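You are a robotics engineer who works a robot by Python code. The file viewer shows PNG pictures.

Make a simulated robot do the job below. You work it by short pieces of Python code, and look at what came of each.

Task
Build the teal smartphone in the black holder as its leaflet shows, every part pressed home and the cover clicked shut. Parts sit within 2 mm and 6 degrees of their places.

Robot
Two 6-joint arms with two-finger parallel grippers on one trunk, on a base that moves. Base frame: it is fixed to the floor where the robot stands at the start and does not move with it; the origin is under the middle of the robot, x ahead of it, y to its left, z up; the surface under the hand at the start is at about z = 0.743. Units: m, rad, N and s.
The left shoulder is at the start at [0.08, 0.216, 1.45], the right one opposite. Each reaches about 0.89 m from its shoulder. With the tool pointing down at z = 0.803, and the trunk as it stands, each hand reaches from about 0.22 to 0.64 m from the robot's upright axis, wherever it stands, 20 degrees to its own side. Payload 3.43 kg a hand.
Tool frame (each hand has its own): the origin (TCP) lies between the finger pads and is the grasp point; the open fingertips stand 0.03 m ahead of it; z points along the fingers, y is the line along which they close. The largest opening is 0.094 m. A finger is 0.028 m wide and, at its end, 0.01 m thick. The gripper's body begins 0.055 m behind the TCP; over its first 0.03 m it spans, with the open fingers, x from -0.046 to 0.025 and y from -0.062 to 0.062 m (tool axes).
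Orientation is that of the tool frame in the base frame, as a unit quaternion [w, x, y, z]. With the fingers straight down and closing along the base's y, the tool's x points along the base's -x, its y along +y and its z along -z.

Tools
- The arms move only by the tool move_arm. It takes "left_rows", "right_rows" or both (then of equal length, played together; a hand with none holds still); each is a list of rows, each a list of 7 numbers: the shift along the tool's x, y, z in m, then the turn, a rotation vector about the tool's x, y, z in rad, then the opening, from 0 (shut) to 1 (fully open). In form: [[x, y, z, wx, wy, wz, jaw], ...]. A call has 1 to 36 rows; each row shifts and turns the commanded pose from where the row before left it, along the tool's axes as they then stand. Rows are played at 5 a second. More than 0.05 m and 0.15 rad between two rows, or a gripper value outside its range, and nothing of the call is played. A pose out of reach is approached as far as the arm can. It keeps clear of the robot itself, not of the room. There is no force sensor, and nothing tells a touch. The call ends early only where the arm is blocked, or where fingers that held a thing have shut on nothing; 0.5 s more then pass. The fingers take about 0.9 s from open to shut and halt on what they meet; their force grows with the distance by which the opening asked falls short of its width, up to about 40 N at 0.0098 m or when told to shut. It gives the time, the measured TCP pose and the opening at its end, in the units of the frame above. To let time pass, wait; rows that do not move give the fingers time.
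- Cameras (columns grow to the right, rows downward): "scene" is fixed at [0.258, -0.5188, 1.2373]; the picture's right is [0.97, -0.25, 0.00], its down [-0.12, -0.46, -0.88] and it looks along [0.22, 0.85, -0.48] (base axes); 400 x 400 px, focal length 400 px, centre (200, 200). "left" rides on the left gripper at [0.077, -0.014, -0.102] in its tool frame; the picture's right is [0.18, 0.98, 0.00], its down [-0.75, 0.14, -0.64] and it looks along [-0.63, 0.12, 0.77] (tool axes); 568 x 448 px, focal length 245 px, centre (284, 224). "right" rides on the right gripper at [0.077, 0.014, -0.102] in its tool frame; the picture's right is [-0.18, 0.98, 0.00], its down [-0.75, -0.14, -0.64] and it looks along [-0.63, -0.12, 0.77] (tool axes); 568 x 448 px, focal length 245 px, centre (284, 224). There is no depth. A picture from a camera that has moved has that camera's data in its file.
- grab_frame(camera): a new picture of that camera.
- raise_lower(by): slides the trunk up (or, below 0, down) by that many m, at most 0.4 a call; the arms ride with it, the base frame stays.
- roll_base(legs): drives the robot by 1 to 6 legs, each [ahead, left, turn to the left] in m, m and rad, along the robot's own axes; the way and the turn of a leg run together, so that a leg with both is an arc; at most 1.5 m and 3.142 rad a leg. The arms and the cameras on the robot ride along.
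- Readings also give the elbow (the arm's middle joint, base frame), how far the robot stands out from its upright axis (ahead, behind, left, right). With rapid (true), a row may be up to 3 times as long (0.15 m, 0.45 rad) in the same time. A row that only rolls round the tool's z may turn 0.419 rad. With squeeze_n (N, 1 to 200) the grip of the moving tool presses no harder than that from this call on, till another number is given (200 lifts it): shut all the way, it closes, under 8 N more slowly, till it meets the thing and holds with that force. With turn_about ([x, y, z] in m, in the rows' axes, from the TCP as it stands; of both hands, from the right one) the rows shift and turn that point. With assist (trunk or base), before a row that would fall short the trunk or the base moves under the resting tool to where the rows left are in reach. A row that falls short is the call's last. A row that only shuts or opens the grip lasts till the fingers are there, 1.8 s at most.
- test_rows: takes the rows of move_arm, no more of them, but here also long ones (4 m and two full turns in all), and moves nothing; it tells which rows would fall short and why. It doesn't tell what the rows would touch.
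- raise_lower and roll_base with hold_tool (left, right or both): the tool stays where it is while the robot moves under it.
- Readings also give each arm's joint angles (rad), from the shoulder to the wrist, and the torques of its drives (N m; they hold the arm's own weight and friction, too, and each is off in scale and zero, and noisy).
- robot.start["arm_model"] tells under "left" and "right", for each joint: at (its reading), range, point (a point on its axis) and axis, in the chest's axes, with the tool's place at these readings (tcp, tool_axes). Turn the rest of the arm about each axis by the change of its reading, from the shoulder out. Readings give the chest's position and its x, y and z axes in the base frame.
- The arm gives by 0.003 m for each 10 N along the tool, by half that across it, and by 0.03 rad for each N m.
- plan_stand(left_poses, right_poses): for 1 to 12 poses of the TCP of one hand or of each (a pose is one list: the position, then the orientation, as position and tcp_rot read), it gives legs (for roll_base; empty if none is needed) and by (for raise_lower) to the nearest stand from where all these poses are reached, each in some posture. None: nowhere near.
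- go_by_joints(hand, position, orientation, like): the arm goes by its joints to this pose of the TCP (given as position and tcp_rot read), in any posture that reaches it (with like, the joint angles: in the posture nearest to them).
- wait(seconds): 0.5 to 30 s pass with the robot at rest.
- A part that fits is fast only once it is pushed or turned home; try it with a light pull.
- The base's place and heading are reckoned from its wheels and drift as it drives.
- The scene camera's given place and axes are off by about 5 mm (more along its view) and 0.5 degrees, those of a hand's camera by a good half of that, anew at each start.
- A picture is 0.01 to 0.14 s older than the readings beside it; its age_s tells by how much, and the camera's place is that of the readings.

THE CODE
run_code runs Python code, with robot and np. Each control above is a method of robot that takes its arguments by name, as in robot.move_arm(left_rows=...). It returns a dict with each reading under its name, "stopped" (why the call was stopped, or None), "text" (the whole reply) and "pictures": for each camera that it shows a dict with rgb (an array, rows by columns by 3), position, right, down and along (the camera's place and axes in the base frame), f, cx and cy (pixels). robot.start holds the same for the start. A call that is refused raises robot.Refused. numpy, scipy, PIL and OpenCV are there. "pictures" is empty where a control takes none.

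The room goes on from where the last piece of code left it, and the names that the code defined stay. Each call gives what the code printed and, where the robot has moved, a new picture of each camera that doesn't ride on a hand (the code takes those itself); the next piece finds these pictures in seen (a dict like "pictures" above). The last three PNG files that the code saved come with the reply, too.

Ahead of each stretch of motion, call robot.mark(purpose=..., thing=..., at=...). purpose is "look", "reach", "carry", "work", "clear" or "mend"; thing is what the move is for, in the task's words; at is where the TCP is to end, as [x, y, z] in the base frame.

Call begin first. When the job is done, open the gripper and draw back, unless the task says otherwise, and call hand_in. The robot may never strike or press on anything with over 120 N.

Request:
begin()

```text
The code runs in /workdir/runs/start0.
t: 0.0
left_position: [0.3179, 0.3845, 0.9708]
left_tcp_rot: [0.0, 0.0, 1.0, 0.0]
left_opening: 0.094
left_joint angles: [0.62, -0.145, 0.0, 2.119, 0.0, -1.972, -0.618]
left_joint torques: [0.12, 6.07, 0.24, 5.76, -0.02, -0.03, -0.03]
left_elbow: [0.0665, 0.2045, 1.0864]
right_position: [0.5548, 0.0158, 0.9704]
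right_tcp_rot: [0.0, 0.0, 1.0, 0.0]
right_opening: 0.0938
right_joint angles: [-0.454, 0.508, 0.0, 1.258, 0.0, -1.765, 0.454]
right_joint torques: [-1.28, 15.48, 0.31, 6.86, 0.45, -0.19, -0.12]
right_elbow: [0.2649, -0.1235, 1.1501]
trunk travel left (down, up): [-0.781, 0.059]
robot x, y, heading: [-0.0007, 0.0027, -0.003]
stands out: [0.605, 0.332, 0.447, 0.309]
chest position: [0.0009, 0.0001, 1.4496]
chest axes: [[1.0, 0.0, -0.0002], [0.0, 1.0, -0.0001], [0.0002, 0.0001, 1.0]]
at 0 s; pictures: scene
```

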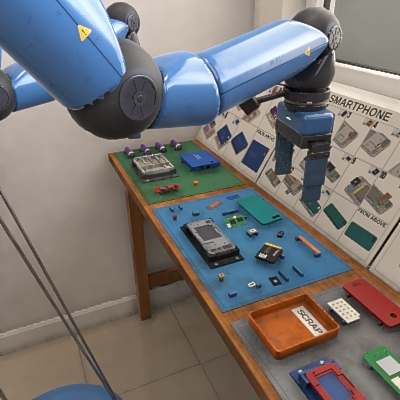

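```python
from PIL import Image
import cv2
print(robot.start.keys())
print(robot.start['arm_model'])
def save(p,name,s=2):
    im=Image.fromarray(p['rgb']); im=im.resize((im.width*s,im.height*s),Image.LANCZOS); im.save(name)
P={}
for c in ['scene','left','right']:
    r=robot.grab_frame(camera=c); p=r['pictures'][c]; P[c]=p
    print(c,{k:v for k,v in p.items() if k!='rgb'})
    save(p,c+'.png',3 if c=='scene' else 2)
```

```text
dict_keys(['stopped', 'text', 't', 'left_position', 'left_tcp_rot', 'left_opening', 'left_joint angles', 'left_joint torques', 'left_elbow', 'right_position', 'right_tcp_rot', 'right_opening', 'right_joint angles', 'right_joint torques', 'right_elbow', 'trunk travel left (down, up)', 'robot x, y, heading', 'stands out', 'chest position', 'chest axes', 'pictures', 'arm_model'])
{'left': {'at': [0.61977, -0.14573, 0.0, 2.11866, 0.00087, -1.97275, -0.61767], 'range': [[-1.8675, 1.8675], [-1.15192, 2.16421], [0.0, 0.0], [0.03491, 2.56563], [-2.86234, 2.86234], [-2.00713, 2.00713], [-3.00197, 3.00197]], 'point': [[0.0797, 0.2155, 0.1021], [0.0797, 0.2155, 0.0002], [0.0669, 0.2064, -0.1073], [0.0668, 0.2063, -0.3637], [0.1547, 0.269, -0.358], [0.3164, 0.3844, -0.2734], [0.3165, 0.3844, -0.3434]], 'axis': [[-0.0002, -0.0001, 1.0], [0.5809, -0.814, 0.0], [0.0, 0.0, 0.0], [0.5809, -0.814, 0.0], [-0.749, -0.5345, -0.3916], [0.5806, -0.8142, 0.0008], [-0.0007, 0.0005, 1.0]], 'slides': [False, False, False, False, False, False, False], 'tcp': [0.3166, 0.3843, -0.4784], 'tool_axes': [[-1.0, -0.0019, -0.0007], [-0.0019, 1.0, -0.0005], [0.0007, -0.0005, -1.0]]}, 'right': {'at': [-0.45309, 0.50719, 0.0, 1.25821, 0.0, -1.7654, 0.45309], 'range': [[-1.8675, 1.8675], [-1.15192, 2.16421], [0.0, 0.0], [0.03491, 2.56563], [-2.86234, 2.86234], [-2.00713, 2.00713], [-3.00197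, 3.00197]], 'point': [[0.0797, -0.2157, 0.1021], [0.0797, -0.2157, 0.0002], [0.1272, -0.1926, -0.0948], [0.2671, -0.1245, -0.2986], [0.3632, -0.0777, -0.3152], [0.5537, 0.015, -0.2735], [0.5537, 0.015, -0.3435]], 'axis': [[0.0002, 0.0001, -1.0], [0.4377, -0.8991, 0.0], [0.0, 0.0, 0.0], [0.4377, -0.8991, 0.0], [0.8821, 0.4295, 0.1935], [0.4377, -0.8991, 0.0001], [0.0002, 0.0, -1.0]], 'slides': [False, False, False, False, False, False, False], 'tcp': [0.5537, 0.015, -0.4785], 'tool_axes': [[-1.0, 0.0, -0.0002], [0.0, 1.0, 0.0], [0.0002, 0.0, -1.0]]}}
scene {'position': array([ 0.258 , -0.5188,  1.2373]), 'right': array([ 0.969 , -0.2469,  0.    ]), 'down': array([-0.1181, -0.4633, -0.8783]), 'along': array([ 0.2169,  0.8511, -0.4782]), 'f': 399.5, 'cx': 200.0, 'cy': 200.0, 'age_s': 0.137}
left {'position': array([0.2405, 0.3704, 1.0724]), 'right': array([-0.1869,  0.9824, -0.002 ]), 'down': array([0.753 , 0.1446, 0.6419]), 'along': array([ 0.6309,  0.1185, -0.7667]), 'f': 244.9, 'cx': 284.0, 'cy': 224.0, 'age_s': 0.124}
right {'position': array([0.4761, 0.0299, 1.0728]), 'right': array([1.847e-01, 9.828e-01, 1.000e-04]), 'down': array([ 0.7535, -0.1416,  0.642 ]), 'along': array([ 0.631 , -0.1185, -0.7667]), 'f': 244.9, 'cx': 284.0, 'cy': 224.0, 'age_s': 0.117}
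at 0 s; pictures: scene.png, left.png, right.png
```

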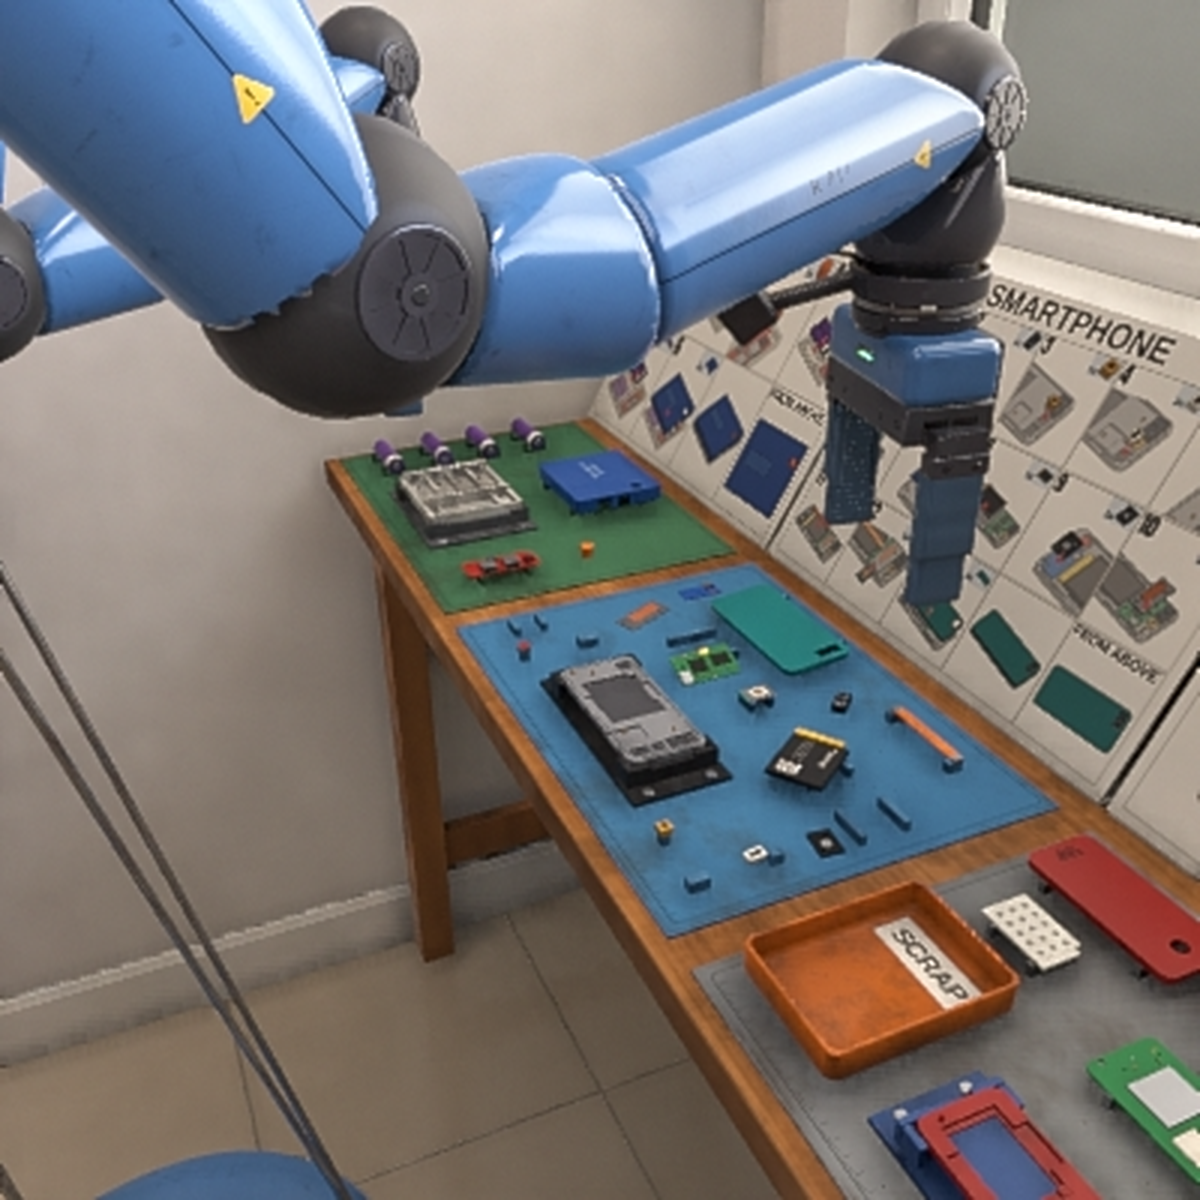

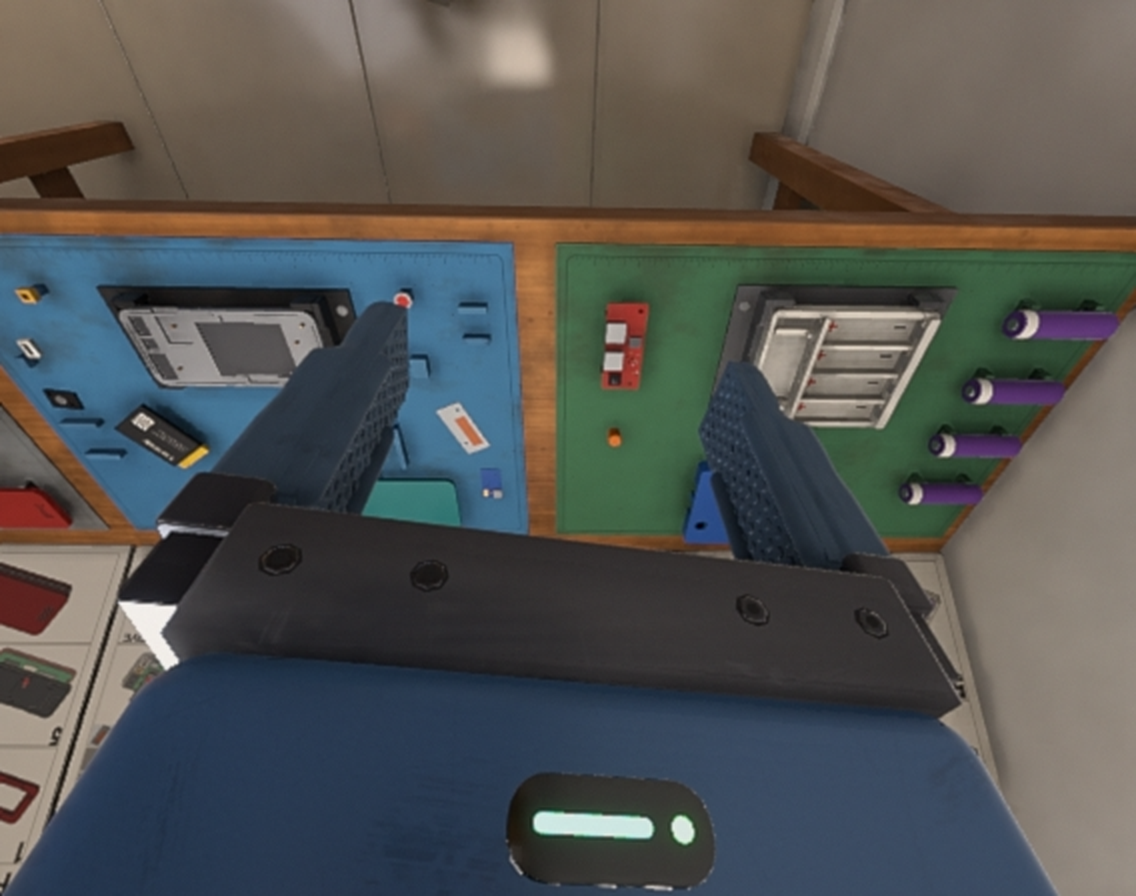

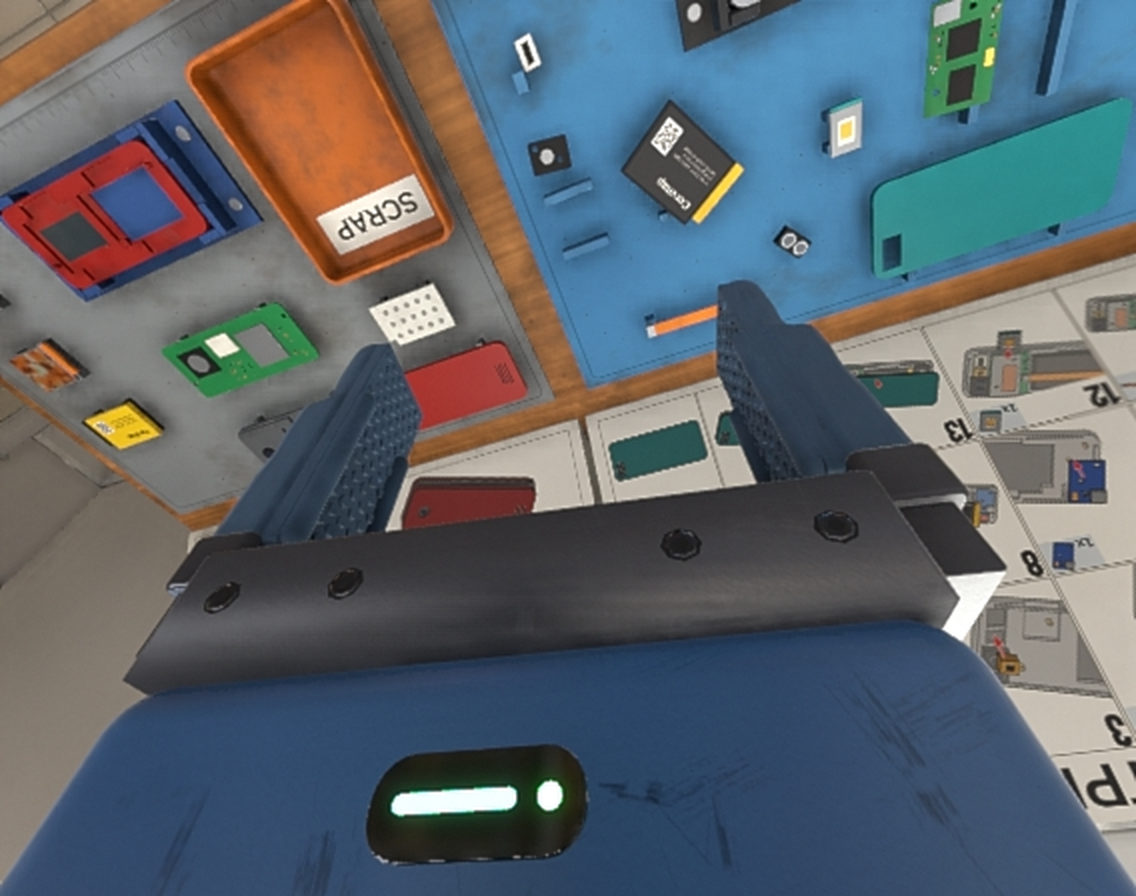

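```python
from scipy.spatial.transform import Rotation as Rot
def ray(p,u,v):
    d=p['along']+p['right']*(u-p['cx'])/p['f']+p['down']*(v-p['cy'])/p['f']
    return np.array(p['position']),d/np.linalg.norm(d)
def onz(p,u,v,z=0.743):
    o,d=ray(p,u,v); return o+d*(z-o[2])/d[2]
def proj(p,X):
    X=np.asarray(X,float)-p['position']
    z=X@p['along']
    return np.stack([p['cx']+p['f']*(X@p['right'])/z,p['cy']+p['f']*(X@p['down'])/z],-1)
def warp(p,O,ex,ey,w,h,interp=cv2.INTER_CUBIC):
    # O world point at pixel (0,0), ex per col, ey per row
    jj,ii=np.meshgrid(np.arange(w),np.arange(h))
    X=np.asarray(O)+jj[...,None]*np.asarray(ex)+ii[...,None]*np.asarray(ey)
    uv=proj(p,X).astype(np.float32)
    behind=((X-p['position'])@p['along'])<=0
    uv[behind]=-100
    return cv2.remap(p['rgb'],uv[...,0]-0.5,uv[...,1]-0.5,interp)
def ortho(p,x0,x1,y0,y1,z=0.743,res=0.0005,grid=0.05):
    # up = +x, left=+y
    w=int(round((y1-y0)/res));h=int(round((x1-x0)/res))
    im=warp(p,[x1,y1,z],[0,-res,0],[-res,0,0],w,h).copy()
    if grid:
        for x in np.arange(np.ceil(x0/grid)*grid,x1,grid):
            r=int(round((x1-x)/res)); cv2.line(im,(0,r),(12,r),(255,255,0),1); cv2.putText(im,'%.3f'%x,(14,r+4),0,0.4,(255,255,0),1)
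            for y in np.arange(np.ceil(y0/grid)*grid,y1,grid):
                c=int(round((y1-y)/res)); cv2.drawMarker(im,(c,r),(255,255,0),cv2.MARKER_CROSS,5,1)
        for y in np.arange(np.ceil(y0/grid)*grid,y1,grid):
            c=int(round((y1-y)/res)); cv2.line(im,(c,0),(c,12),(255,255,0),1); cv2.putText(im,'%.3f'%y,(c-20,24),0,0.4,(255,255,0),1)
    return im
def tri(obs):
    A=np.zeros((3,3));b=np.zeros(3)
    for p,u,v in obs:
        o,d=ray(p,u,v);M=np.eye(3)-np.outer(d,d);A+=M;b+=M@o
    X=np.linalg.solve(A,b)
    return X,[np.round(proj(p,X)-[u,v],1) for p,u,v in obs]
P0=dict(P)
for c in P:
    Image.fromarray(ortho(P[c],0.25,0.85,-0.25,0.45,res=0.0006)).save('o_'+c+'.png')
```

```text
at 0 s; pictures: o_scene.png, o_left.png, o_right.png
```

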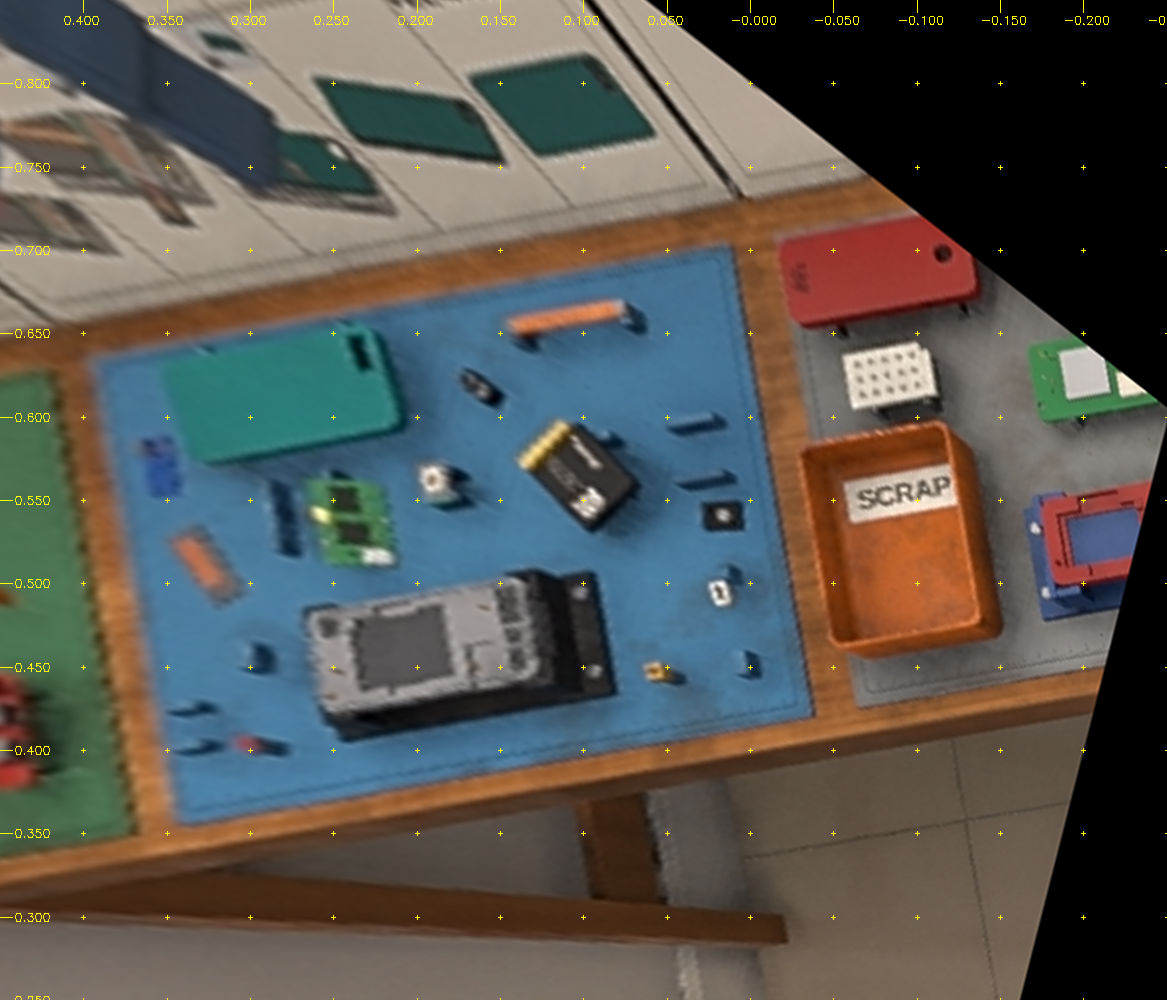

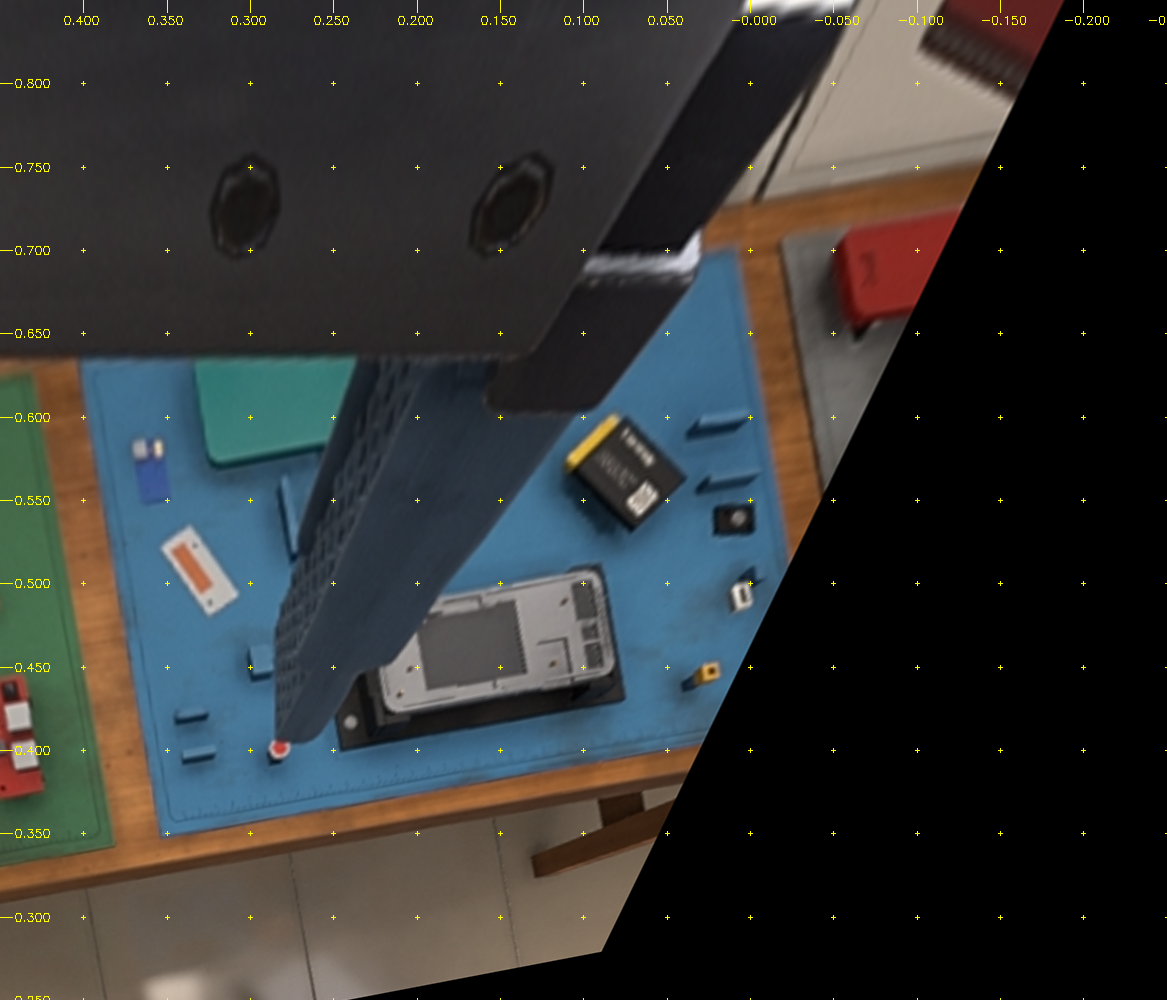

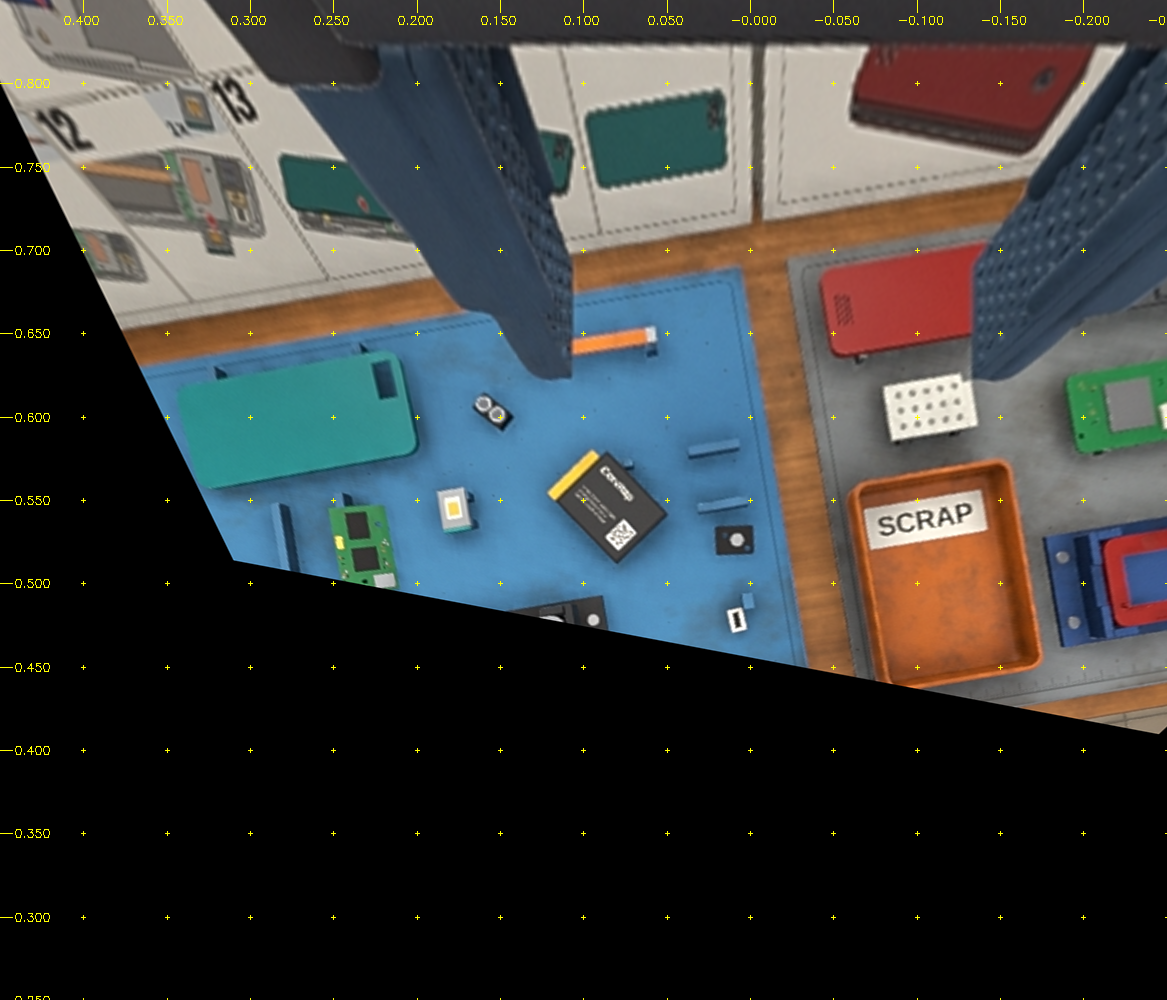

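```python
def crop(p,u0,v0,u1,v1,s,name,step=10):
    im=cv2.resize(p['rgb'][v0:v1,u0:u1],None,fx=s,fy=s,interpolation=cv2.INTER_CUBIC).copy()
    for u in range((u0+step-1)//step*step,u1,step):
        c=int((u-u0)*s); cv2.line(im,(c,0),(c,8),(255,255,0),1); cv2.putText(im,str(u),(c-10,20),0,0.35,(255,255,0),1)
        for v in range((v0+step-1)//step*step,v1,step):
            r=int((v-v0)*s); im[r:r+1,c:c+1]=(255,255,0)
    for v in range((v0+step-1)//step*step,v1,step):
        r=int((v-v0)*s); cv2.line(im,(0,r),(8,r),(255,255,0),1); cv2.putText(im,str(v),(10,r+4),0,0.35,(255,255,0),1)
    if name: Image.fromarray(im).save(name)
    return im
crop(P0['scene'],240,80,400,280,6,'a.png')
crop(P0['right'],280,110,568,448,4,'b.png')
crop(P0['scene'],140,170,360,320,6,'c.png');
```

```text
at 0 s; pictures: a.png, b.png, c.png
```

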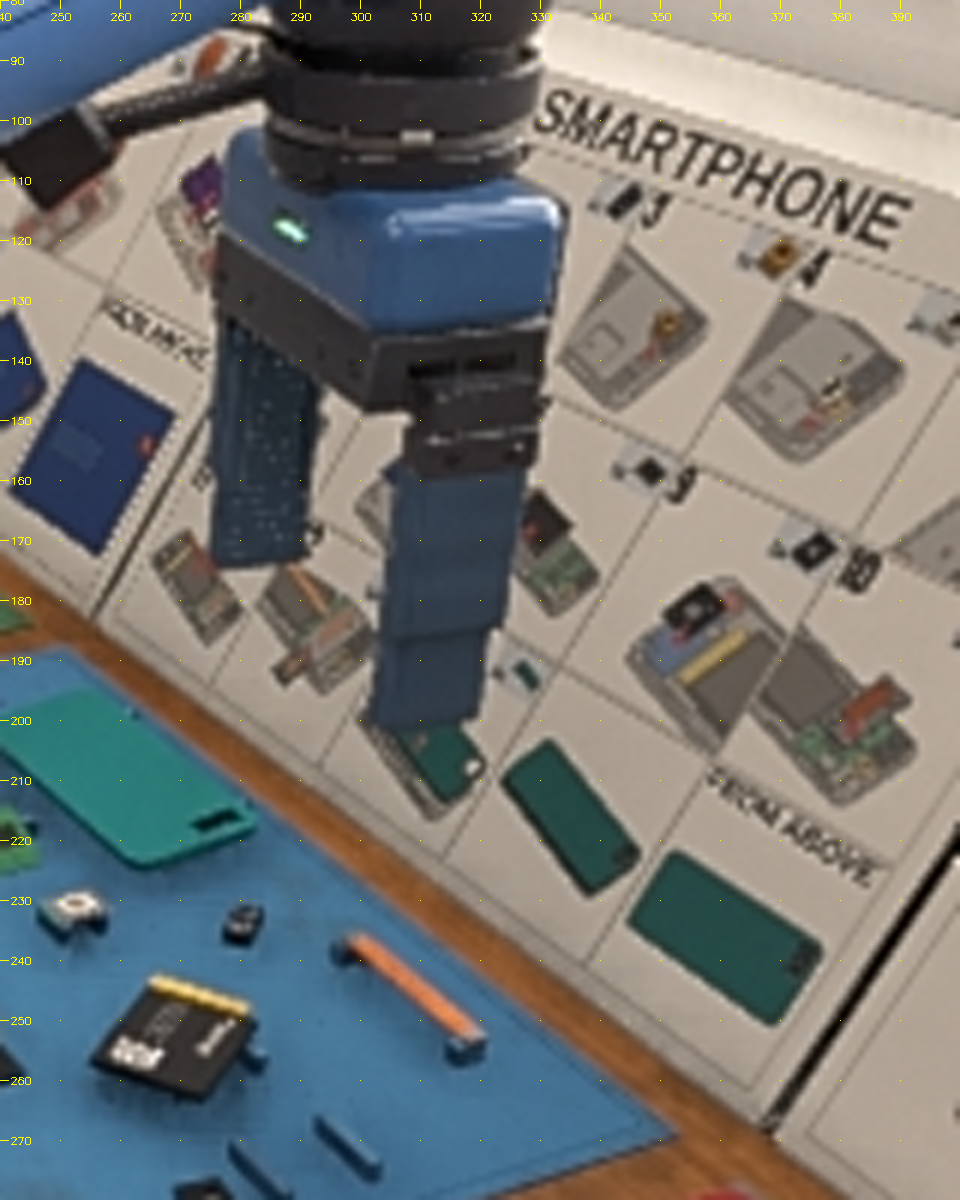

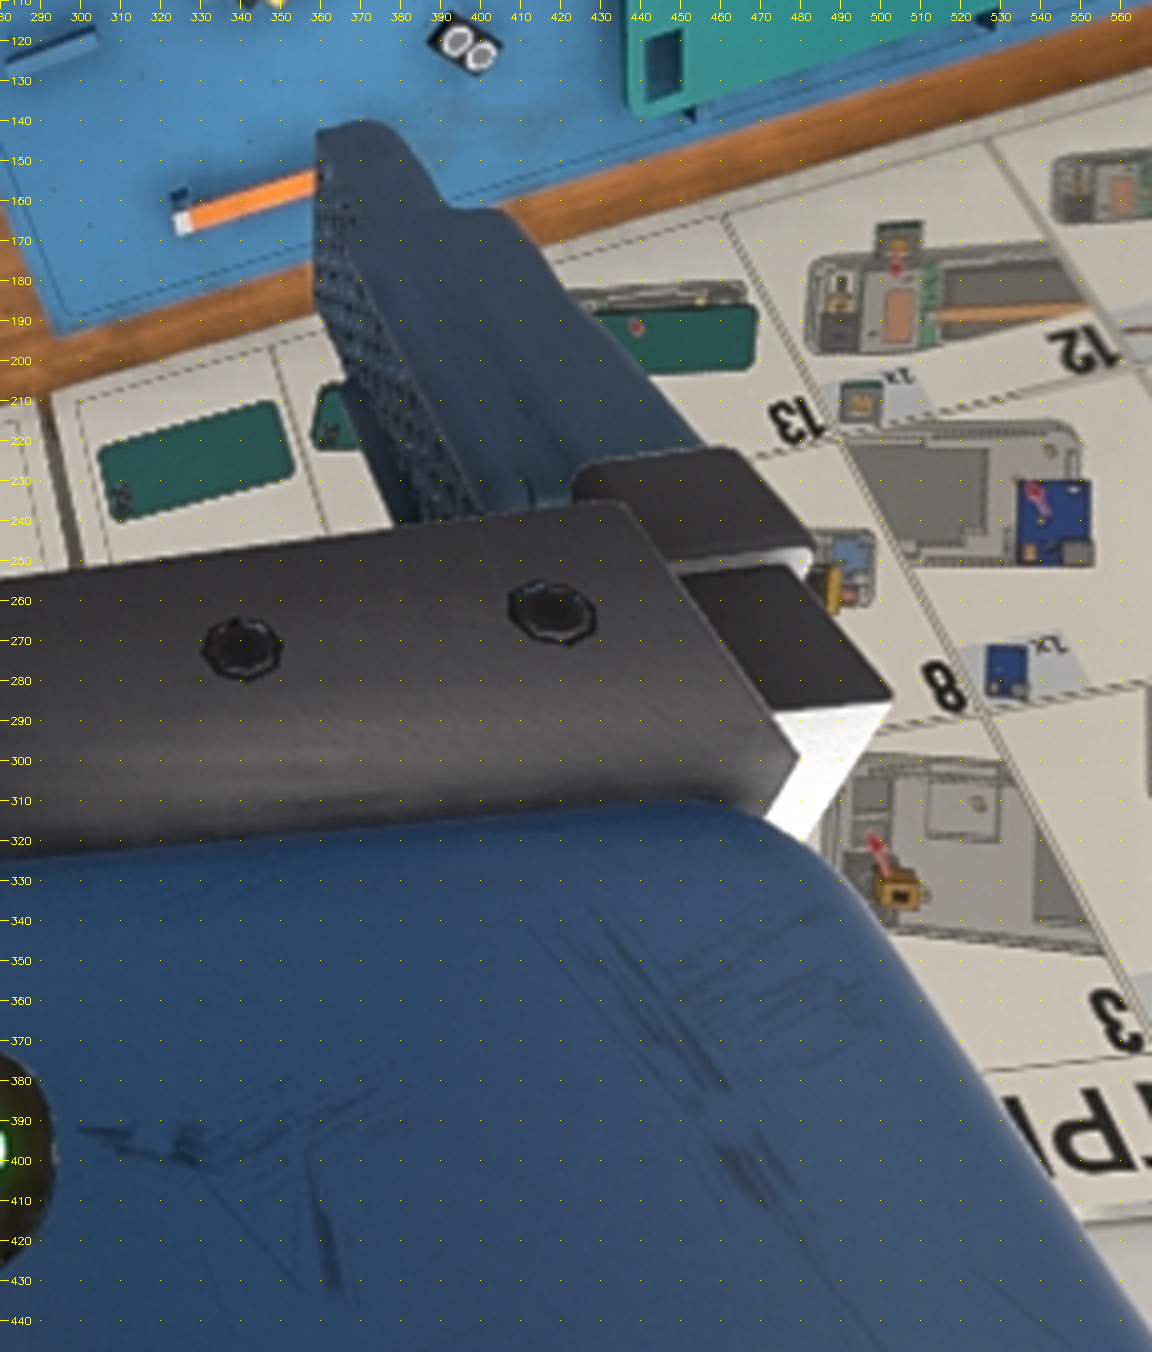

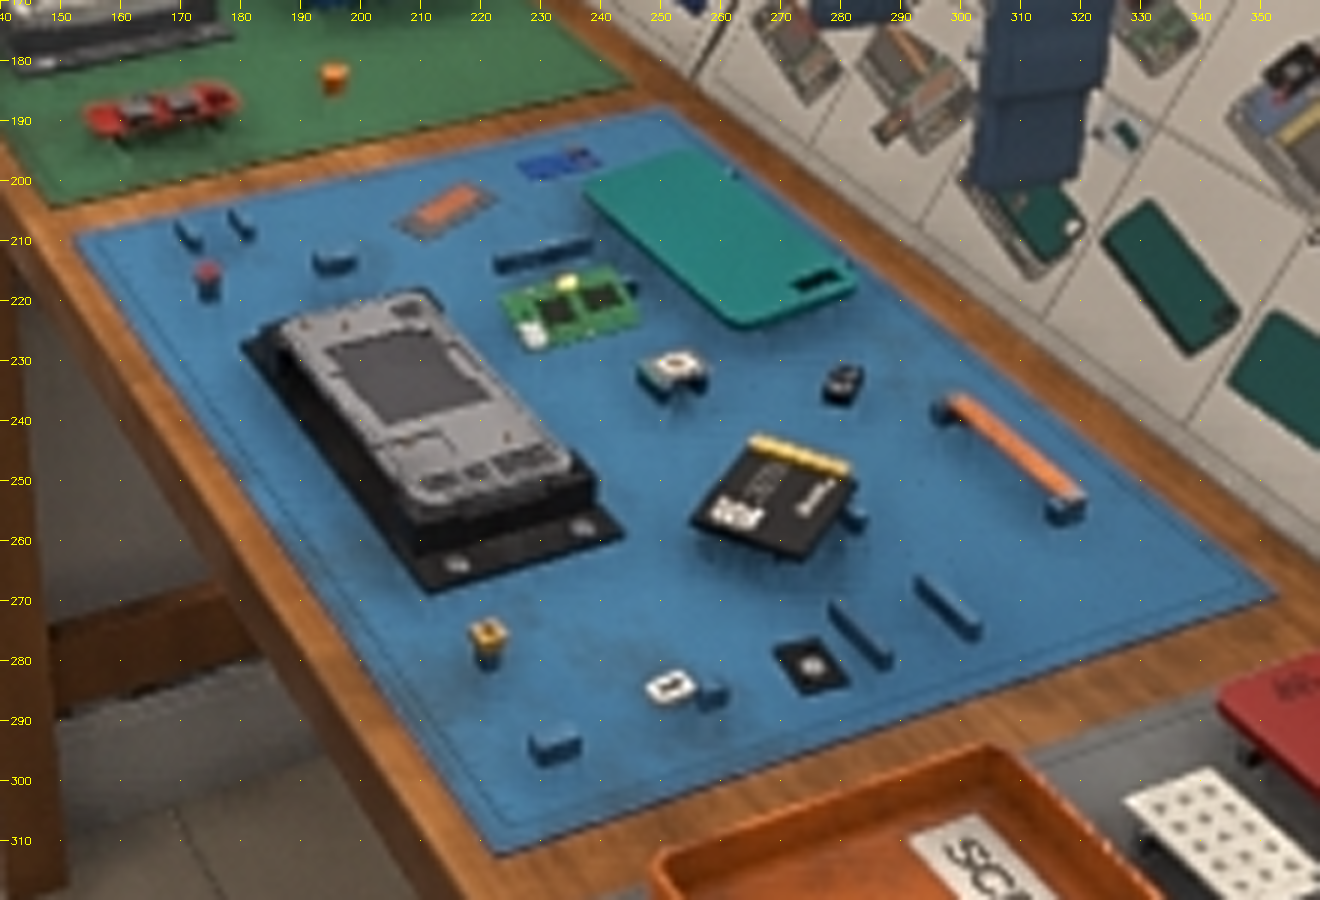

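```python
S,Rr,L=P0['scene'],P0['right'],P0['left']
for n,a,b in [('br',(365,261.5),(299.5,210)),('45',(337.3,240.5),(348,196.5)),('23',(293,207.5),(460,163.5)),('3',(349,115.5),(559,365)),('or',(351,134),(505,333)),('mat',(353,269),(294,194)),('cam',(280.5,233),(397,122)),('spk',(275.3,281),(273.5,78.5)),('ear',(251.8,284.2),(263.5,25.5)),('sim',(253,230.5),(423,65.5)),('scr',(237,257.8),(347.5,6))]:
    print(n,tri([(S,*a),(Rr,*b)]))
print(tri([(S,221.5,275),(L,14,147)]), tri([(S,174.7,215),(L,201,150)]),tri([(S,152.5,209),(L,256,121.5)]))
```

```text
br (array([0.71962263, 0.00978012, 0.7562507 ]), [array([-2.7,  1.5]), array([-0. ,  3.6])])
45 (array([0.70642601, 0.08755106, 0.7569676 ]), [array([-2.3,  1.2]), array([-0.2,  3.5])])
23 (array([0.67990617, 0.24319189, 0.75590832]), [array([-2.1,  0.7]), array([-1.2,  3.9])])
3 (array([0.81246362, 0.26884142, 0.96818883]), [array([-0. ,  0.2]), array([0.3, 0.4])])
or (array([0.79958582, 0.23125058, 0.9367141 ]), [array([-0.2,  0.5]), array([0.7, 1. ])])
mat (array([0.69254019, 0.00524119, 0.74740694]), [array([-2.6,  1.2]), array([-0.1,  3.4])])
cam (array([0.60514593, 0.15002899, 0.75450715]), [array([-2.3,  0.4]), array([-1.4,  4.3])])
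spk (array([0.52998411, 0.00674261, 0.75272715]), [array([-2.9,  0.2]), array([-0.6,  5.2])])
ear (array([0.48278204, 0.00647458, 0.75625642]), [array([-3.3, -0.2]), array([-0.9,  7.4])])
sim (array([0.54698714, 0.16814998, 0.76029659]), [array([-2.6, -0.1]), array([-2.9,  6.1])])
scr (array([0.48329175, 0.08963178, 0.75579171]), [array([-2.9, -0.4]), array([-2.4,  7.7])])
(array([0.43940647, 0.03997773, 0.75726287]), [array([-1.2,  0.8]), array([0.3, 2.1])]) (array([0.39867256, 0.284384  , 0.75273124]), [array([-0.9,  0.6]), array([0. , 1.9])]) (array([0.35367921, 0.35298465, 0.73700674]), [array([-1.4,  0.7]), array([-0.2,  3. ])])
at 0 s; pictures: none, as the robot has not moved
```

```python
from scipy.spatial.transform import Slerp
from scipy.optimize import least_squares
import pickle
R0=np.diag([-1.,1,-1])
def q2R(q): return Rot.from_quat([q[1],q[2],q[3],q[0]]).as_matrix()
def R2q(R):
    q=Rot.from_matrix(R).as_quat(); return [q[3],q[0],q[1],q[2]]
def Rv(v): return Rot.from_rotvec(v).as_matrix()
def Rz(d): return Rv([0,0,np.radians(d)])
def Rdown(yaw): return Rz(yaw)@R0
BY=9.7
U=np.array([np.cos(np.radians(BY)),np.sin(np.radians(BY)),0]);V=np.array([-U[1],U[0],0]);Z=np.array([0,0,1.])
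last=robot.start
CMD={h:[np.array(last[h+'_position']),q2R(last[h+'_tcp_rot']),1.0] for h in ('left','right')}
def meas(h): return np.array(last[h+'_position']),q2R(last[h+'_tcp_rot'])
CAM0={}
for h in ('left','right'):
    t,R=meas(h);p=P0[h]
    CAM0[h]=(R.T@(p['position']-t),R.T@np.stack([p['right'],p['down'],p['along']],1))
    print(h,CAM0[h])
print(repr(last['left_position']),repr(last['left_tcp_rot']),repr(P0['left']['position'][0]))
AM=robot.start['arm_model']
def fk(h,q):
    m=AM[h];R=np.eye(3);t=np.zeros(3);pts=[]
    for i in range(7):
        a=np.array(m['axis'][i]);p=np.array(m['point'][i]);pts.append(R@p+t)
        if np.linalg.norm(a)<.5: continue
        Ri=Rv(a/np.linalg.norm(a)*(q[i]-m['at'][i]))
        t=t+R@(p-Ri@p);R=R@Ri
    return R@np.array(m['tcp'])+t,R@np.array(m['tool_axes']).T,np.array(pts)
def ik(h,pos,R,cz=None,q0=None):
    if cz is None: cz=last['chest position'][2]
    q0=np.array(last[h+'_joint angles'] if q0 is None else q0,float)
    def f(q):
        t,Rq,_=fk(h,q);return np.r_[t+[0,0,cz]-pos,0.2*Rot.from_matrix(Rq@R.T).as_rotvec(),1e-4*(q-q0)]
    s=least_squares(f,q0)
    rg=np.array(AM[h]['range']);mg=np.minimum(s.x-rg[:,0],rg[:,1]-s.x);mg[2]=9
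    return np.round(s.x,2),round(np.linalg.norm(s.fun[:6]),4),round(mg.min(),2)
LO=np.array([0.72,0.01,0.756]);tl=np.radians(32.4)
LS=U*np.sin(tl)+Z*np.cos(tl);LN=U*np.cos(tl)-Z*np.sin(tl)
def fakecam(h,t,R):
    c,Rc=CAM0[h];Rw=R@Rc
    return dict(position=t+R@c,right=Rw[:,0],down=Rw[:,1],along=Rw[:,2],f=244.9,cx=284,cy=224)
ims=[];poses=[]
for s,d,th in [(0.15,0.215,47),(0.13,0.19,25)]:
    R=Rv(-V*np.radians(th))@R0
    c=LO+V*0.195+LS*s-LN*d;t=c-R@CAM0['left'][0]
    print(t,ik('left',t,R),'tip clearance',(LO-(t+0.03*R[:,2]))@LN)
    poses.append((t,R))
    fc=fakecam('left',t,R);im=P0['left']['rgb'].copy()
    for i in range(6):
        a,b=proj(fc,[LO+V*0.079*i,LO+V*0.079*i+LS*0.26]);cv2.line(im,tuple(map(int,a)),tuple(map(int,b)),(255,0,0),1)
    for j in range(4):
        a,b=proj(fc,[LO+LS*0.087*j,LO+V*0.395+LS*0.087*j]);cv2.line(im,tuple(map(int,a)),tuple(map(int,b)),(255,0,0),1)
    ims.append(im)
Image.fromarray(np.hstack(ims)).save('a.png')
for cz in (1.45,1.38,1.35,1.32):
    print(cz)
    for pos in [(0.645,0.09,0.78),(0.40,0.285,0.86),(0.45,0.17,0.86),(0.53,0.0,0.775),(0.6,0.15,0.775)]:
        print('  ',pos,ik('left',np.array(pos),Rdown(BY),cz))
```

```text
left (array([ 0.0774, -0.0141, -0.1016]), array([[ 0.1869, -0.753 , -0.6309],
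       [ 0.9824,  0.1446,  0.1185],
       [ 0.002 , -0.6419,  0.7667]]))
right (array([ 0.0787,  0.0141, -0.1024]), array([[-1.847e-01, -7.535e-01, -6.310e-01],
       [ 9.828e-01, -1.416e-01, -1.185e-01],
       [-1.000e-04, -6.420e-01,  7.667e-01]]))
[0.3179, 0.3845, 0.9708] [0.0, 0.0, 1.0, 0.0] np.float64(0.2405)
[0.71341823 0.20757299 0.98609589] (array([-0.07,  0.38,  0.  ,  1.31, -0.22, -0.89,  0.14]), np.float64(0.0), np.float64(1.12)) tip clearance 0.07117441188608437
[0.71013621 0.20701198 0.90873587] (array([-0.04,  0.6 , -0.  ,  0.84, -0.1 , -1.02,  0.08]), np.float64(0.0), np.float64(0.81)) tip clearance 0.036748625520965986
1.45
   (0.645, 0.09, 0.78) (array([-0.22,  0.77, -0.  ,  0.22,  0.  , -0.85,  0.39]), np.float64(0.0472), np.float64(0.18))
   (0.4, 0.285, 0.86) (array([ 0.21, -0.08,  0.  ,  1.7 ,  0.  , -1.62, -0.04]), np.float64(0.0), np.float64(0.39))
   (0.45, 0.17, 0.86) (array([-0.12,  0.05,  0.  ,  1.56,  0.  , -1.61,  0.29]), np.float64(0.0), np.float64(0.4))
   (0.53, 0.0, 0.775) (array([-0.45,  0.71,  0.  ,  0.22,  0.  , -0.93,  0.62]), np.float64(0.0015), np.float64(0.18))
   (0.6, 0.15, 0.775) (array([-0.13,  0.73, -0.  ,  0.22,  0.  , -0.9 ,  0.29]), np.float64(0.0164), np.float64(0.18))
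1.38
   (0.645, 0.09, 0.78) (array([-0.22,  0.86, -0.  ,  0.22,  0.  , -1.04,  0.39]), np.float64(0.0132), np.float64(0.18))
   (0.4, 0.285, 0.86) (array([ 0.21, -0.07,  0.  ,  1.91,  0.  , -1.84, -0.04]), np.float64(0.0), np.float64(0.17))
   (0.45, 0.17, 0.86) (array([-0.12,  0.05, -0.  ,  1.77,  0.  , -1.83,  0.29]), np.float64(0.0), np.float64(0.18))
   (0.53, 0.0, 0.775) (array([-0.45,  0.46,  0.  ,  0.94,  0.  , -1.4 ,  0.62]), np.float64(0.0), np.float64(0.61))
   (0.6, 0.15, 0.775) (array([-0.13,  0.57, -0.  ,  0.75,  0.  , -1.32,  0.29]), np.float64(0.0), np.float64(0.69))
1.35
   (0.645, 0.09, 0.78) (array([-0.22,  0.91, -0.  ,  0.22,  0.  , -1.12,  0.39]), np.float64(0.0005), np.float64(0.18))
   (0.4, 0.285, 0.86) (array([ 0.21, -0.05, -0.  ,  1.99,  0.  , -1.94, -0.04]), np.float64(0.0), np.float64(0.07))
   (0.45, 0.17, 0.86) (array([-0.12,  0.07,  0.  ,  1.85,  0.  , -1.92,  0.29]), np.float64(0.0), np.float64(0.09))
   (0.53, 0.0, 0.775) (array([-0.45,  0.43, -0.  ,  1.08,  0.  , -1.51,  0.62]), np.float64(0.0), np.float64(0.5))
   (0.6, 0.15, 0.775) (array([-0.13,  0.52,  0.  ,  0.92,  0.  , -1.45,  0.29]), np.float64(0.0), np.float64(0.56))
1.32
   (0.645, 0.09, 0.78) (array([-0.22,  0.75, -0.  ,  0.64,  0.  , -1.39,  0.39]), np.float64(0.0), np.float64(0.6))
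   (0.4, 0.285, 0.86) (array([ 0.21, -0.03, -0.  ,  2.06,  0.  , -2.03, -0.04]), np.float64(0.0), np.float64(-0.02))
   (0.45, 0.17, 0.86) (array([-0.12,  0.09, -0.  ,  1.92,  0.  , -2.01,  0.29]), np.float64(0.0), np.float64(-0.01))
   (0.53, 0.0, 0.775) (array([-0.45,  0.42,  0.  ,  1.2 ,  0.  , -1.61,  0.62]), np.float64(0.0), np.float64(0.39))
   (0.6, 0.15, 0.775) (array([-0.13,  0.5 , -0.  ,  1.06,  0.  , -1.56,  0.29]), np.float64(0.0), np.float64(0.45))
at 0 s; pictures: a.png
```

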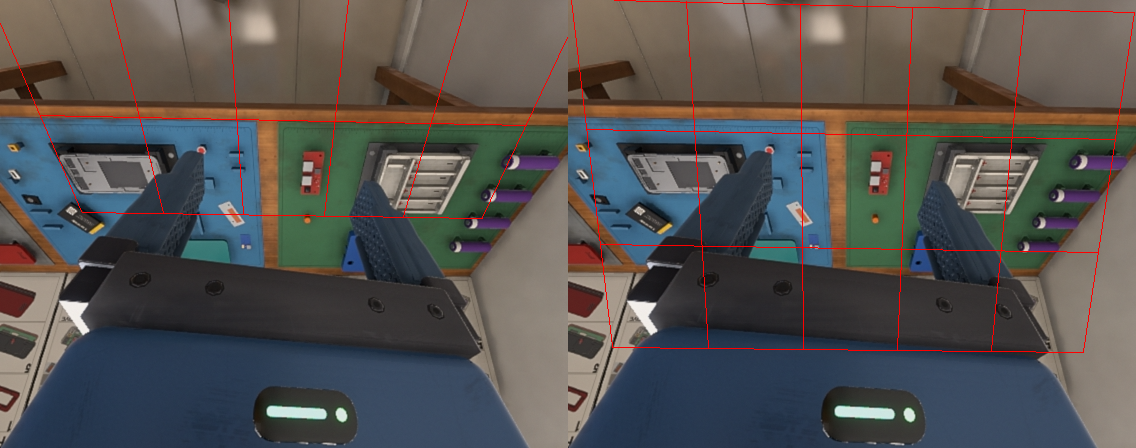

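```python
def path_rows(h,wps,vmax=0.035,wmax=0.12,n=None,blend=0.0,ease=True,start=None):
    # wps: list of (pos,R,jaw); returns rows and end pose
    p0,Ra,j0=start or CMD[h]
    pts=[(np.array(p0,float),Ra,j0)]
    for w in wps:
        pts.append((np.array(w[0],float),pts[-1][1] if w[1] is None else w[1],pts[-1][2] if len(w)<3 or w[2] is None else w[2]))
    cost=[max(np.linalg.norm(b[0]-a[0])/(w[3] if len(w)>3 else vmax),np.linalg.norm(Rot.from_matrix(a[1].T@b[1]).as_rotvec())/wmax,abs(b[2]-a[2])/0.2,1e-3) for a,b,w in zip(pts[:-1],pts[1:],wps)]
    cum=np.r_[0,np.cumsum(cost)];T=cum[-1]
    if n is None: n=int(np.ceil(T))+(1 if ease and T>2 else 0)
    wt=np.ones(n)
    if ease and n>=4: wt[0]=wt[-1]=0.5
    ts=np.cumsum(wt)/wt.sum()*T
    sl=Slerp(cum,Rot.from_matrix(np.array([p[1] for p in pts])))
    PP=np.array([p[0] for p in pts])
    def pos(t): return np.array([np.interp(t,cum,PP[:,k]) for k in range(3)])
    rows=[];pc,Rc=pts[0][0],pts[0][1]
    for t in ts:
        t=min(t,T);b=min(blend,t,T-t)
        p=np.mean([pos(x) for x in np.linspace(t-b,t+b,9)],0);R=sl(t).as_matrix();j=np.interp(t,cum,[q[2] for q in pts])
        rows.append([float(x) for x in np.r_[Rc.T@(p-pc),Rot.from_matrix(Rc.T@R).as_rotvec(),j]]);pc,Rc=p,R
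    return rows,[pc,Rc,pts[-1][2]]
LOG=[]
def report(h):
    t,R=meas(h)
    print(h,'t=%.1f'%last['t'],'pos',t,'err mm',np.round((t-CMD[h][0])*1000,1),'rot err deg',np.round(np.degrees(Rot.from_matrix(R@CMD[h][1].T).as_rotvec()),2),'open',last[h+'_opening'],'stopped',last['stopped'],'tq',last[h+'_joint torques'],'cz',last['chest position'][2])
def go(wps,h='left',squeeze=None,quiet=False,**k):
    global last
    rows,end=path_rows(h,wps,**k)
    kw={h+'_rows':rows}
    if squeeze: kw['squeeze_n']=squeeze
    last=robot.move_arm(**kw);CMD[h]=end
    LOG.append((h,[np.copy(e) for e in end],{k:v for k,v in last.items() if k!='pictures'}))
    if not quiet: report(h)
    if last['stopped']: print(last['text'])
    return last
PICS={}
def snap(name,h='left'):
    global last
    r=robot.grab_frame(camera=h);p=dict(r['pictures'][h])
    if h!='scene':
        p['cmd']=[np.copy(e) for e in CMD[h]];p['read']={k:v for k,v in (r if h+'_position' in r else last).items() if k!='pictures'}
    PICS[name]=p;return p
r=robot.grab_frame(camera='left');print(r['text']);print(r['pictures']['left']['position'], np.abs(r['pictures']['left']['rgb'].astype(int)-P0['left']['rgb']).mean())
RA=Rv(-V*np.radians(42))@R0
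cA=LO+V*0.195+LS*0.215-LN*0.205;tA=cA-RA@CAM0['left'][0]
print(tA,ik('left',tA,RA),(LO-(tA+0.03*RA[:,2]))@LN)
park=np.array([0.28,-0.15,0.91]);print(ik('right',park,Rdown(0)))
lr,le=path_rows('left',[(tA,RA,1.0)],vmax=0.04);rr,re=path_rows('right',[(park,Rdown(0),1.0)],n=len(lr))
print(len(lr));print(robot.test_rows(left_rows=lr,right_rows=rr)['text'])
```

```text
taken
[0.2405 0.3704 1.0724] 10.81334884305835
[0.7545817  0.21460919 1.02451142] (array([-0.04,  0.55,  0.  ,  1.19, -0.17, -1.02,  0.08]), np.float64(0.0), np.float64(0.98)) 0.057092112837109736
(array([-0.32, -0.4 ,  0.  ,  2.13,  0.  , -1.73,  0.32]), np.float64(0.0), np.float64(0.28))
13
every row is in reach
at 0 s; pictures: scene
```

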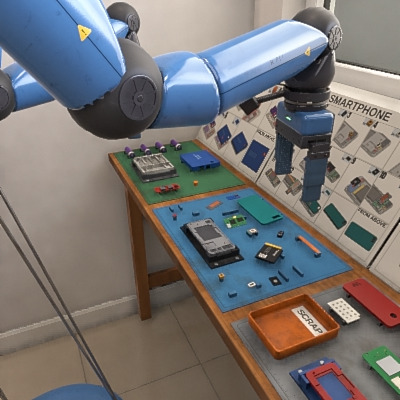

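```python
robot.mark(purpose='look',thing='leaflet of the teal smartphone',at=[float(x) for x in tA])
last=robot.move_arm(left_rows=lr,right_rows=rr);CMD['left']=le;CMD['right']=re
print(last['text']);report('left');report('right')
fr=[robot.grab_frame(camera='left')['pictures']['left'] for i in range(4)]
print([f['rgb'].mean() for f in fr],[np.abs(f['rgb'].astype(int)-fr[0]['rgb']).mean() for f in fr],[f['position'] for f in fr])
pA=snap('A')
def leaf(p,v0=-0.015,v1=0.41,s0=-0.01,s1=0.30,res=0.0003):
    return warp(p,LO+V*v1+LS*s1,-V*res,-LS*res,int((v1-v0)/res),int((s1-s0)/res))
save(pA,'a.png');Image.fromarray(leaf(pA)).save('b.png')
```

```text
t: 3.2
left_position: [0.7527, 0.2159, 1.0244]
left_tcp_rot: [0.352, -0.003, 0.934, 0.062]
left_opening: 0.094
left_joint angles: [-0.045, 0.545, 0.0, 1.204, -0.171, -1.037, 0.082]
left_joint torques: [0.81, 19.79, 0.18, 6.87, -0.08, 0.79, -0.07]
left_elbow: [0.298, 0.2061, 1.1596]
right_position: [0.2797, -0.1492, 0.9111]
right_tcp_rot: [0.0, 0.0, 1.0, 0.0]
right_opening: 0.0938
right_joint angles: [-0.316, -0.407, 0.0, 2.136, 0.0, -1.73, 0.316]
right_joint torques: [-1.55, 0.96, -0.07, 6.53, 0.36, -0.25, -0.1]
right_elbow: [-0.0234, -0.2506, 1.1023]
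left joints allow a turn about the tool's z of: [2.967, -2.793]
right joints allow a turn about the tool's z of: [2.618, -3.316]
trunk travel left (down, up): [-0.781, 0.059]
robot x, y, heading: [-0.0007, 0.0027, -0.003]
stands out: [0.785, 0.332, 0.305, 0.311]
chest position: [0.0009, 0.0004, 1.4496]
chest axes: [[1.0, 0.0, -0.0002], [0.0, 1.0, -0.0003], [0.0002, 0.0003, 1.0]]
left t=3.2 pos [0.7527 0.2159 1.0244] err mm [-1.9  1.3 -0.1] rot err deg [0.05 0.13 0.4 ] open 0.094 stopped None tq [0.81, 19.79, 0.18, 6.87, -0.08, 0.79, -0.07] cz 1.4496
right t=3.2 pos [ 0.2797 -0.1492  0.9111] err mm [-0.3  0.8  1.1] rot err deg [0. 0. 0.] open 0.0938 stopped None tq [-1.55, 0.96, -0.07, 6.53, 0.36, -0.25, -0.1] cz 1.4496
[np.float64(97.96237057763246), np.float64(105.60462121688464), np.float64(98.68388455734406), np.float64(106.98964490065393)] [np.float64(0.0), np.float64(7.642591224429913), np.float64(1.0299688757545271), np.float64(9.027397457662643)] [array([0.6287, 0.1915, 1.0495]), array([0.6287, 0.1915, 1.0495]), array([0.6287, 0.1915, 1.0495]), array([0.6287, 0.1915, 1.0495])]
at 3 s; pictures: scene, a.png, b.png
```

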